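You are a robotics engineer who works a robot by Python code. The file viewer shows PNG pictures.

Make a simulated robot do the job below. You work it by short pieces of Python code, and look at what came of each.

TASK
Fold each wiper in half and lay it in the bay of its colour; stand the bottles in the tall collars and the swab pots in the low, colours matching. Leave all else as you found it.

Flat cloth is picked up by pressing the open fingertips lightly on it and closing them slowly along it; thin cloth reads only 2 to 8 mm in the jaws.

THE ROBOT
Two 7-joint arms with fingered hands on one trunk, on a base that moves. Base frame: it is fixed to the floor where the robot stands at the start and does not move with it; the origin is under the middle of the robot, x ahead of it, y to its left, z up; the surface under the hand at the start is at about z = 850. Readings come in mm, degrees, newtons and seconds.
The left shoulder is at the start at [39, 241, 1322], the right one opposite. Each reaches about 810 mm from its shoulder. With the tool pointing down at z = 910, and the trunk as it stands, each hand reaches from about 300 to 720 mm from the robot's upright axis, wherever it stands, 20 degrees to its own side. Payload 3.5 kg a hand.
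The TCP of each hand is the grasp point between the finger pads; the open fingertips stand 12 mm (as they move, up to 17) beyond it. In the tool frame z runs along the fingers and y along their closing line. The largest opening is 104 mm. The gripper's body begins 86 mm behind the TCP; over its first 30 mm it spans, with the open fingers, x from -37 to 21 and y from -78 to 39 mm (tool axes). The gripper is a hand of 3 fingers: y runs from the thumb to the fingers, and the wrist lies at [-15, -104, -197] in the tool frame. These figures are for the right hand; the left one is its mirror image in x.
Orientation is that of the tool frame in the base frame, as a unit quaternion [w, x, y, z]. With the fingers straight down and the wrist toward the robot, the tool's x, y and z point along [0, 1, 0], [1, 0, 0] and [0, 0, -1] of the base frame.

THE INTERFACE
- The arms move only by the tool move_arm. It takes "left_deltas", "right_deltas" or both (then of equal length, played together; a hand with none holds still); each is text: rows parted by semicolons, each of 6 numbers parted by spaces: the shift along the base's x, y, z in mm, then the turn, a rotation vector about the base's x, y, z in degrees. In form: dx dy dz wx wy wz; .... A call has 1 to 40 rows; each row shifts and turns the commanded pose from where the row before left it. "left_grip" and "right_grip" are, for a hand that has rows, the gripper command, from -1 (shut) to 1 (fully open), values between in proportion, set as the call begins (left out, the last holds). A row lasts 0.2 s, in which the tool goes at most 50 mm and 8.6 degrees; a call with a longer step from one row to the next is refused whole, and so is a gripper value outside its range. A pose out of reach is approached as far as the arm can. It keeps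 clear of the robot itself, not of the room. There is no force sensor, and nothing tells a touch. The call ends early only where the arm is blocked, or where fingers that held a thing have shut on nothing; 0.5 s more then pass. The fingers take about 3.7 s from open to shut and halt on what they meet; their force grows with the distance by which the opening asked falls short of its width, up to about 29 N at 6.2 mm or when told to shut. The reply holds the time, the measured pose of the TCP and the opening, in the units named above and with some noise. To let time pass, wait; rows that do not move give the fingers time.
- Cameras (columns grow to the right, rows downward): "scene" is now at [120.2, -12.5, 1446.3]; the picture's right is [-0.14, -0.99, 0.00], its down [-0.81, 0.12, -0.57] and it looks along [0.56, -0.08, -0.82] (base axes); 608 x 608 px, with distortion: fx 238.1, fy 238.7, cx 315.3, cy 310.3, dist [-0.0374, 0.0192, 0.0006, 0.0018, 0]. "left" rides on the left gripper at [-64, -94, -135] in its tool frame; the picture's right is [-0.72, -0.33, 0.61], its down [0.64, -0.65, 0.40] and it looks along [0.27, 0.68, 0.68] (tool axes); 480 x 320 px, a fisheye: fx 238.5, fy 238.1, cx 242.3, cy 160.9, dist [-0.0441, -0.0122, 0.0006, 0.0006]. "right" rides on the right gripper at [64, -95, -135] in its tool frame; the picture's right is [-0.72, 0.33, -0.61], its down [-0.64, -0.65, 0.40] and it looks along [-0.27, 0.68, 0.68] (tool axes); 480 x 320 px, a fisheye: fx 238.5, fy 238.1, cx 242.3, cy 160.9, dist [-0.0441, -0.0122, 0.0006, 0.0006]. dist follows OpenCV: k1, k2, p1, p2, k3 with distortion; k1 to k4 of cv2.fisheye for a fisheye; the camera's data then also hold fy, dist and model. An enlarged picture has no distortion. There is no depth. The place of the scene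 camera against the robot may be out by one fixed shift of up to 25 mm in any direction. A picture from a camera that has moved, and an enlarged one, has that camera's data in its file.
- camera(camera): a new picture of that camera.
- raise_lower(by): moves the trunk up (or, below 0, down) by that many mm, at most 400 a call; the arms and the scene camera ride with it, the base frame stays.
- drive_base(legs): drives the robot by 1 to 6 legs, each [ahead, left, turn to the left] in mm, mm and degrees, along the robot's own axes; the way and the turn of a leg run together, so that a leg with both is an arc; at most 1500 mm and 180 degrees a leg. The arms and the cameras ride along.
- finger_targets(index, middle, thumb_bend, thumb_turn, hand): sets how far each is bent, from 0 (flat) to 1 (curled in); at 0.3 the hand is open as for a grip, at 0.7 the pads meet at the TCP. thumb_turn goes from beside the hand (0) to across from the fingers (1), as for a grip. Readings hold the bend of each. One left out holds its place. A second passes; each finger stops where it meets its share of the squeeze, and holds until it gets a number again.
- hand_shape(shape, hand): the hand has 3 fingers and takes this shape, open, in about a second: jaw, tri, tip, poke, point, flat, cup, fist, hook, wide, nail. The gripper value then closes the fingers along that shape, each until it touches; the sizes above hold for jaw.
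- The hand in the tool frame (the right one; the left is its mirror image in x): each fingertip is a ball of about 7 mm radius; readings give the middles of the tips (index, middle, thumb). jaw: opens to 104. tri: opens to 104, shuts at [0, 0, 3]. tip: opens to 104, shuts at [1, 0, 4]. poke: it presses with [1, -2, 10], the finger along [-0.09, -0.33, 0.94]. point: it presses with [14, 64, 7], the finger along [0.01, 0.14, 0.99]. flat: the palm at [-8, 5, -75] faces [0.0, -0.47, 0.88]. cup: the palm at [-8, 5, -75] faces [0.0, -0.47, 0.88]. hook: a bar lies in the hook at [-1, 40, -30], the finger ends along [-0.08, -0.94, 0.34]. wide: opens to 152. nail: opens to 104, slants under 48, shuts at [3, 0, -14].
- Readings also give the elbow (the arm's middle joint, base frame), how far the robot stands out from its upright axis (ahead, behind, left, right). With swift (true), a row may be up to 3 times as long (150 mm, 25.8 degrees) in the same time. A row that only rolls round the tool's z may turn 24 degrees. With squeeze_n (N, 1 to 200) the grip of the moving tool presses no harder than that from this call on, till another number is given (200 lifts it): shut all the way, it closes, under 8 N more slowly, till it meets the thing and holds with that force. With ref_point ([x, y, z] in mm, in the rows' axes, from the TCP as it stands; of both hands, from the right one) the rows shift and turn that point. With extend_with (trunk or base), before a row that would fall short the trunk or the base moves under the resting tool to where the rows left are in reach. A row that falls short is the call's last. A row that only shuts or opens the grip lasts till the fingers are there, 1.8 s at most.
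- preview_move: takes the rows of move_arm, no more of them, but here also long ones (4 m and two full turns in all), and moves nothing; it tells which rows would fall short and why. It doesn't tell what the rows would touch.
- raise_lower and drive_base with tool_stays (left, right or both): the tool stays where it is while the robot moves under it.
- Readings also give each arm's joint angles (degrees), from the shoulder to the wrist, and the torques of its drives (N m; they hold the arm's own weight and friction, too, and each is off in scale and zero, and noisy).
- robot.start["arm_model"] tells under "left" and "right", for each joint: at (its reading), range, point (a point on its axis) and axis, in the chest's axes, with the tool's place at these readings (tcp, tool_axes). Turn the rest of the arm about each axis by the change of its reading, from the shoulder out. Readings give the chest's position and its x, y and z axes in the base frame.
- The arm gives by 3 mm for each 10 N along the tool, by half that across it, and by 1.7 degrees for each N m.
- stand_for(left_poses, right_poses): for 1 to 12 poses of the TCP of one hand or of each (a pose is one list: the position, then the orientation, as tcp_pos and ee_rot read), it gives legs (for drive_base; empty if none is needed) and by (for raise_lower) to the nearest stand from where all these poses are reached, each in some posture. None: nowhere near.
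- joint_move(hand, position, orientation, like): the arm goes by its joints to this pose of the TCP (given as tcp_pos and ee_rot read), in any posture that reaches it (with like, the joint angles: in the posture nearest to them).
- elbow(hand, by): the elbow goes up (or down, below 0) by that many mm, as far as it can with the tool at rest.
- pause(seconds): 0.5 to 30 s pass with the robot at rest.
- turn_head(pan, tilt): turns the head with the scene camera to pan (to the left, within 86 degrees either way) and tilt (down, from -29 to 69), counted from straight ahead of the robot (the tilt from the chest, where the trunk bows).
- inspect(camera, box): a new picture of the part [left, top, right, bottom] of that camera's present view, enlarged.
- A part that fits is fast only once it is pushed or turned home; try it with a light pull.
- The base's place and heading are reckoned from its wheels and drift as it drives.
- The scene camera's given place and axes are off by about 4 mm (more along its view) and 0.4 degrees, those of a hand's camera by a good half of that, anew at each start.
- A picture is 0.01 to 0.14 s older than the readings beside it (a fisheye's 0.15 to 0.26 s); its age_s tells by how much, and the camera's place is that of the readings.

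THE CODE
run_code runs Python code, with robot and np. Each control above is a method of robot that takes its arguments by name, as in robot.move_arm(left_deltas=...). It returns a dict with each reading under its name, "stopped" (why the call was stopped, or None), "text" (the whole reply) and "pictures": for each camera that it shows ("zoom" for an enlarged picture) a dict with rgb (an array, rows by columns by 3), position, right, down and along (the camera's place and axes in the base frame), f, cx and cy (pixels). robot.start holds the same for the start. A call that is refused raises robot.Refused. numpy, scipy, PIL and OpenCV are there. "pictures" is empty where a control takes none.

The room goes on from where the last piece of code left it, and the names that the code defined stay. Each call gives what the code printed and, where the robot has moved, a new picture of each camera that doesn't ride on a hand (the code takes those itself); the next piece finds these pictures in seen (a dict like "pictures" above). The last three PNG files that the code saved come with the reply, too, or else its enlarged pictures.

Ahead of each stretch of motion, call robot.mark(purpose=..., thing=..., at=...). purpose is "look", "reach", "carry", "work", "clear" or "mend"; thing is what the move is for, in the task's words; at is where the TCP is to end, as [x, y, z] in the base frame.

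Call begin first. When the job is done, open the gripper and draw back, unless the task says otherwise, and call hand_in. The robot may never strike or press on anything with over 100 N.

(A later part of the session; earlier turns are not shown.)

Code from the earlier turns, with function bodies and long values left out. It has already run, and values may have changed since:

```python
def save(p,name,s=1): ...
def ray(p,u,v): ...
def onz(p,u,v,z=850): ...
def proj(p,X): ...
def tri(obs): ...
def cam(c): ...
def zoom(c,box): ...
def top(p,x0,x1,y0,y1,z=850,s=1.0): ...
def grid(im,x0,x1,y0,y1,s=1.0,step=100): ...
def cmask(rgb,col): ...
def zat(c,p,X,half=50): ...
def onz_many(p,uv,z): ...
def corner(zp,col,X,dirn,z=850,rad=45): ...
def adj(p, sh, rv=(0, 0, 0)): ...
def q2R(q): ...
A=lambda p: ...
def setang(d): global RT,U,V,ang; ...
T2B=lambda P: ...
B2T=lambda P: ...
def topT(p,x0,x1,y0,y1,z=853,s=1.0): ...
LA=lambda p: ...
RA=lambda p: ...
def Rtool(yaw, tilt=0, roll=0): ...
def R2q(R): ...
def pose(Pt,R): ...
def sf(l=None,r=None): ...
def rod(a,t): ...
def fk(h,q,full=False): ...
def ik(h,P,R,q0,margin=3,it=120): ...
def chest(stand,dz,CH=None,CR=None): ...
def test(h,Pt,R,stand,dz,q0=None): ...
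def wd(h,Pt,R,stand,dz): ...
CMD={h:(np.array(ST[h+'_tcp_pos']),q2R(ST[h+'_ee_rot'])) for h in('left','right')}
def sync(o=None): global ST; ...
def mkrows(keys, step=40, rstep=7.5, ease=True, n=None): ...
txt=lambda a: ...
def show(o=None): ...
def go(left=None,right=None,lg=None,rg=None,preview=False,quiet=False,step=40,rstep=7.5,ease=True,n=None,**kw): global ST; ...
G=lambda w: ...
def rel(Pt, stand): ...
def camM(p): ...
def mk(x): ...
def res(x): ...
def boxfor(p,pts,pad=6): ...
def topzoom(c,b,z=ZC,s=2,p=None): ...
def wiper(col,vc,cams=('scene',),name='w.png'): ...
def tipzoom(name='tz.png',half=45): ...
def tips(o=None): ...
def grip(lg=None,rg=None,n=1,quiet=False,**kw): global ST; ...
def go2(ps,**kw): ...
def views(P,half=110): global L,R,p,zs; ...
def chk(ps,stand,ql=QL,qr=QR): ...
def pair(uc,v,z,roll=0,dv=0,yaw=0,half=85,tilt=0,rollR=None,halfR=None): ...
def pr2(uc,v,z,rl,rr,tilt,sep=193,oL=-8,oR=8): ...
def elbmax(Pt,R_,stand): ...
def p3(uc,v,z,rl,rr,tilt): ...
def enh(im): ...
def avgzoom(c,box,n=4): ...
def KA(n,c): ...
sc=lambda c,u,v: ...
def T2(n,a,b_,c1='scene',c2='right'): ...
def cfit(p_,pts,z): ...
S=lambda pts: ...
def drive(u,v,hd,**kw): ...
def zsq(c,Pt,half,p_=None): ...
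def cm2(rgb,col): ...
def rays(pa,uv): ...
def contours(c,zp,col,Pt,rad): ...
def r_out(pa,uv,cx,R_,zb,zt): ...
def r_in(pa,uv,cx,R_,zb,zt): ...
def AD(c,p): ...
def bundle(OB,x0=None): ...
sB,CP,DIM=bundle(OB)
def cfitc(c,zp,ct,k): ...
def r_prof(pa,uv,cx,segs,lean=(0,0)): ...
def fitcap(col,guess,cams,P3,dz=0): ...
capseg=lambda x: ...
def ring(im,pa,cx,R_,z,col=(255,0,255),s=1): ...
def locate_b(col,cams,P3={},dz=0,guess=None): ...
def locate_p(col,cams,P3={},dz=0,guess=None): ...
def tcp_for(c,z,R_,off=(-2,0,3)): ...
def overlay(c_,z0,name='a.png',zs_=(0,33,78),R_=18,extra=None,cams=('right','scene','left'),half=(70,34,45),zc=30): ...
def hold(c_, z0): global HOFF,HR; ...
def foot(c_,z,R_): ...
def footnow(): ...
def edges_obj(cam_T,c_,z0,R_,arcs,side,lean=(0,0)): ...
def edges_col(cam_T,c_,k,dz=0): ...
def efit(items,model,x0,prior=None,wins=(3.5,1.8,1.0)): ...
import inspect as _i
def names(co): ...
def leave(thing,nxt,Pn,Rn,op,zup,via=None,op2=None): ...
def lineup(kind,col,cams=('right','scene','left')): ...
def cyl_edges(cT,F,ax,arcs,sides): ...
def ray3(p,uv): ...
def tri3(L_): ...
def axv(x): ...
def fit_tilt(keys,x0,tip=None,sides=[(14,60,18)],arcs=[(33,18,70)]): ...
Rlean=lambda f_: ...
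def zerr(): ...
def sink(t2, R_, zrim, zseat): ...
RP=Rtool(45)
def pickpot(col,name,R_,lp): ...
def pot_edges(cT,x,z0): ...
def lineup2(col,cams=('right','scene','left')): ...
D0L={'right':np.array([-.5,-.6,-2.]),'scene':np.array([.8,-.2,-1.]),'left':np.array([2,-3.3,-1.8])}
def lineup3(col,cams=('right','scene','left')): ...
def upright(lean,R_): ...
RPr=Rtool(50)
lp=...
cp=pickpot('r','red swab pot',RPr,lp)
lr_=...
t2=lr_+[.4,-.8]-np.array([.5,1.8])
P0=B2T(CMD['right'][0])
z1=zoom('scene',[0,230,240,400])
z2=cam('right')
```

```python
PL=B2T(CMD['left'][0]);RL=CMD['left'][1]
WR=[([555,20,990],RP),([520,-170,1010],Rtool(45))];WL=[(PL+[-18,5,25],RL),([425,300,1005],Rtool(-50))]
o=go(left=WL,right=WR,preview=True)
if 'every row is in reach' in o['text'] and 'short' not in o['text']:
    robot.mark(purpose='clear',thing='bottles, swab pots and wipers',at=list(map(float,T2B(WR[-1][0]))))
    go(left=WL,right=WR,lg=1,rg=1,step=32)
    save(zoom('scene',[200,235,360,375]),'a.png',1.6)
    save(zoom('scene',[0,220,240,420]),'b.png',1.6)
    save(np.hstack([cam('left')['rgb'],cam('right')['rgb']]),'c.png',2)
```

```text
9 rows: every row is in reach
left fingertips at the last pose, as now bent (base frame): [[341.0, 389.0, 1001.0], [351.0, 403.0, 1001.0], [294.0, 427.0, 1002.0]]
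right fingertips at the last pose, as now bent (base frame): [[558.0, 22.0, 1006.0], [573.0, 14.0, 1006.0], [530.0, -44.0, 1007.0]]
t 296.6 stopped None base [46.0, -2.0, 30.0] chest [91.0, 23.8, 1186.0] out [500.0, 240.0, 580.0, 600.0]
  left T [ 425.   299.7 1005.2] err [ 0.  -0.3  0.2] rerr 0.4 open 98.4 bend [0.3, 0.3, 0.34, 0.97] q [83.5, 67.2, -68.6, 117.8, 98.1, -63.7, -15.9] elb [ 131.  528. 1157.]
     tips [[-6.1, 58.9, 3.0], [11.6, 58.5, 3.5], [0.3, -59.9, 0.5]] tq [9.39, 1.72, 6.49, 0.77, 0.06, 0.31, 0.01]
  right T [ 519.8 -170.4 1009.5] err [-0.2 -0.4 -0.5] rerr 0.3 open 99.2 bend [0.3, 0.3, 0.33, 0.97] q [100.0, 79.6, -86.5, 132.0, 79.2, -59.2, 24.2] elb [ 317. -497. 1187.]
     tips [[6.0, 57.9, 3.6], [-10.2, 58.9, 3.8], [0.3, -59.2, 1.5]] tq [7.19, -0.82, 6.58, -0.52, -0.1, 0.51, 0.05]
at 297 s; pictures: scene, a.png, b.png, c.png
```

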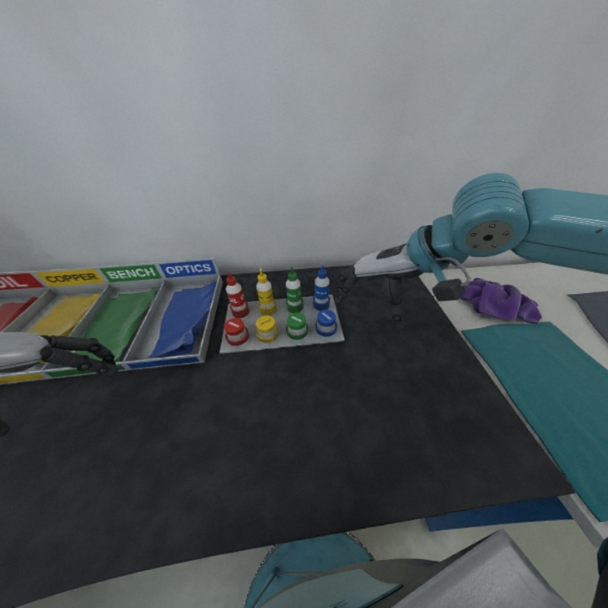

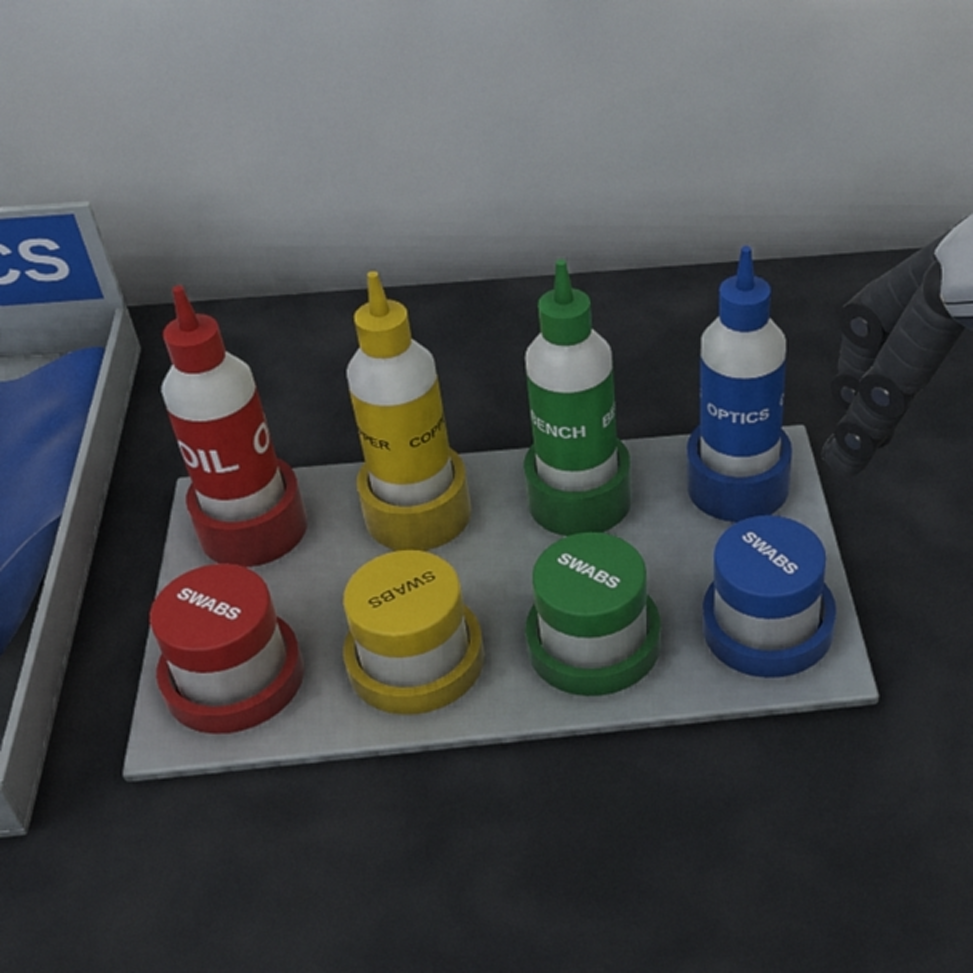

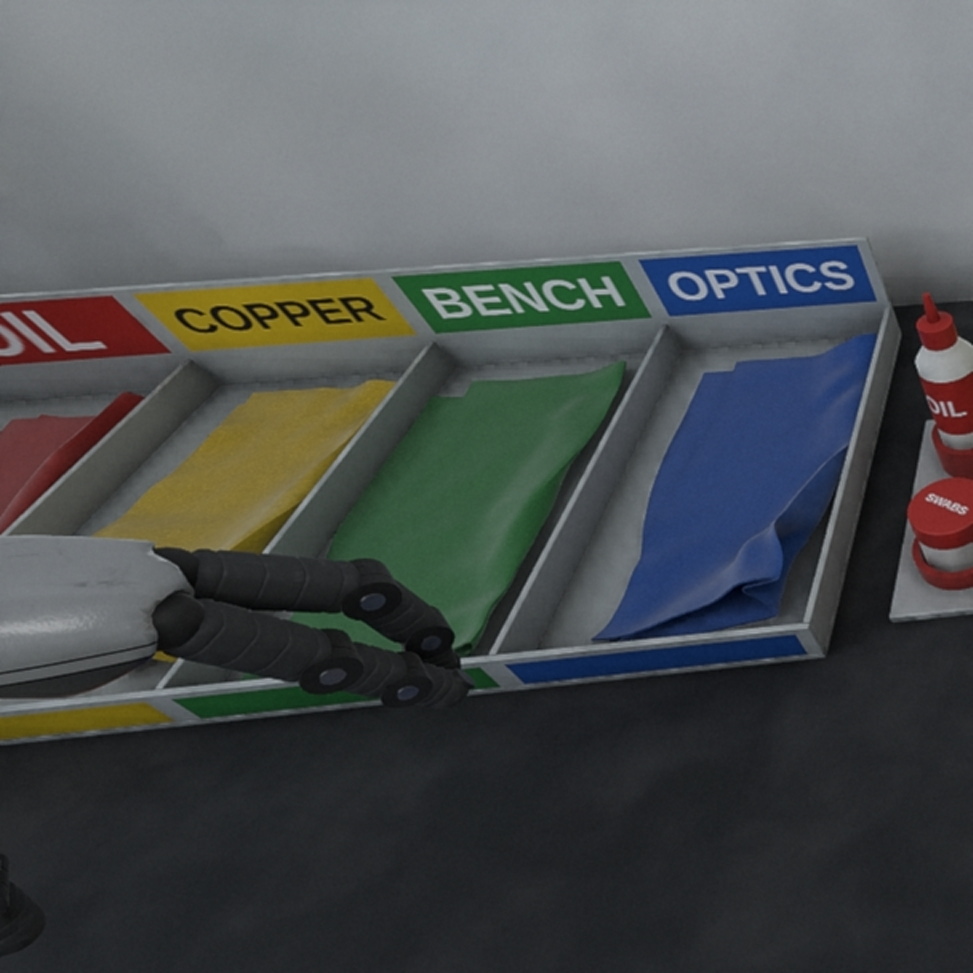

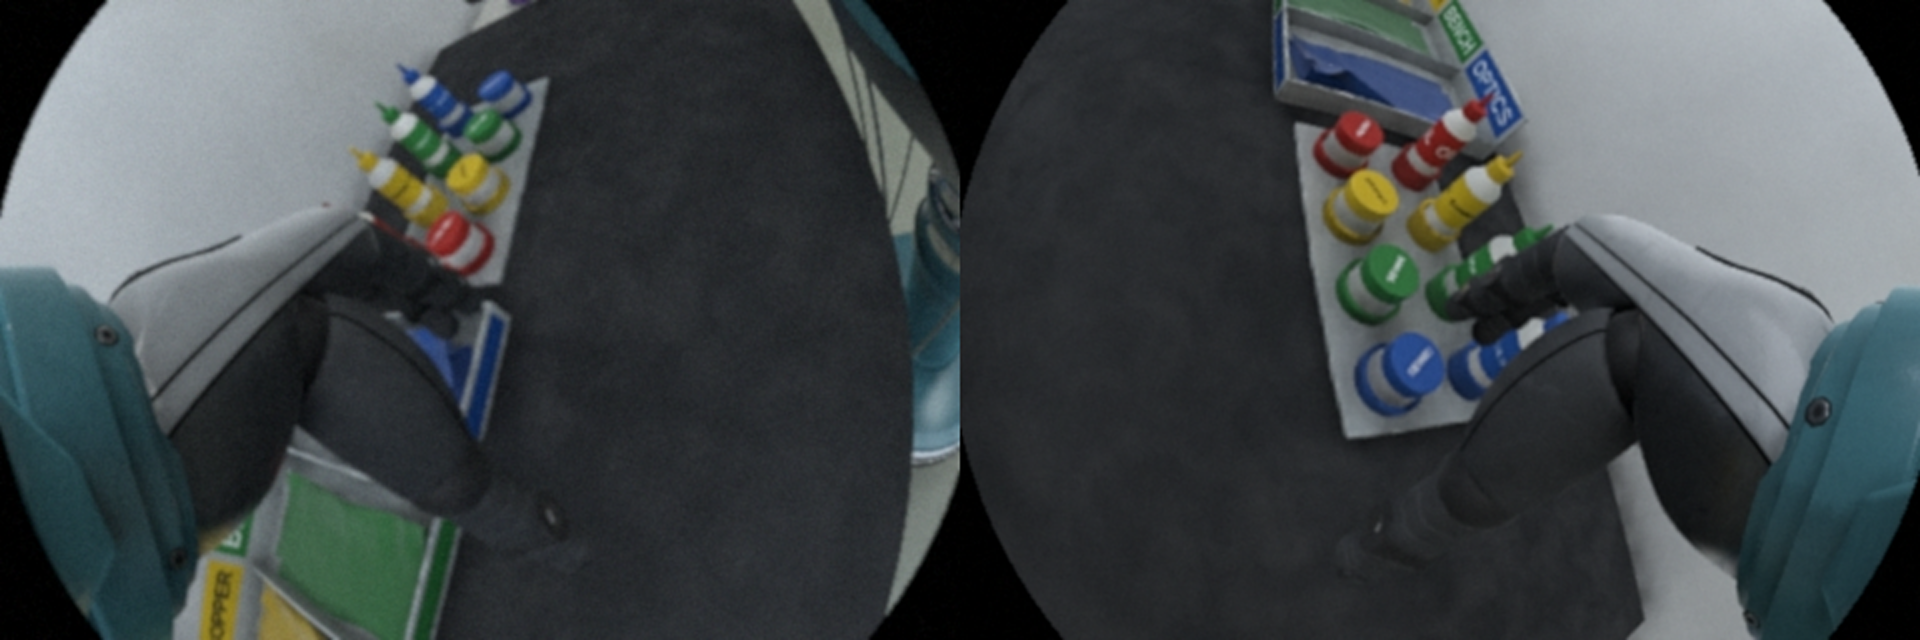

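Request:
hand_in()

```text
Handed in.
```

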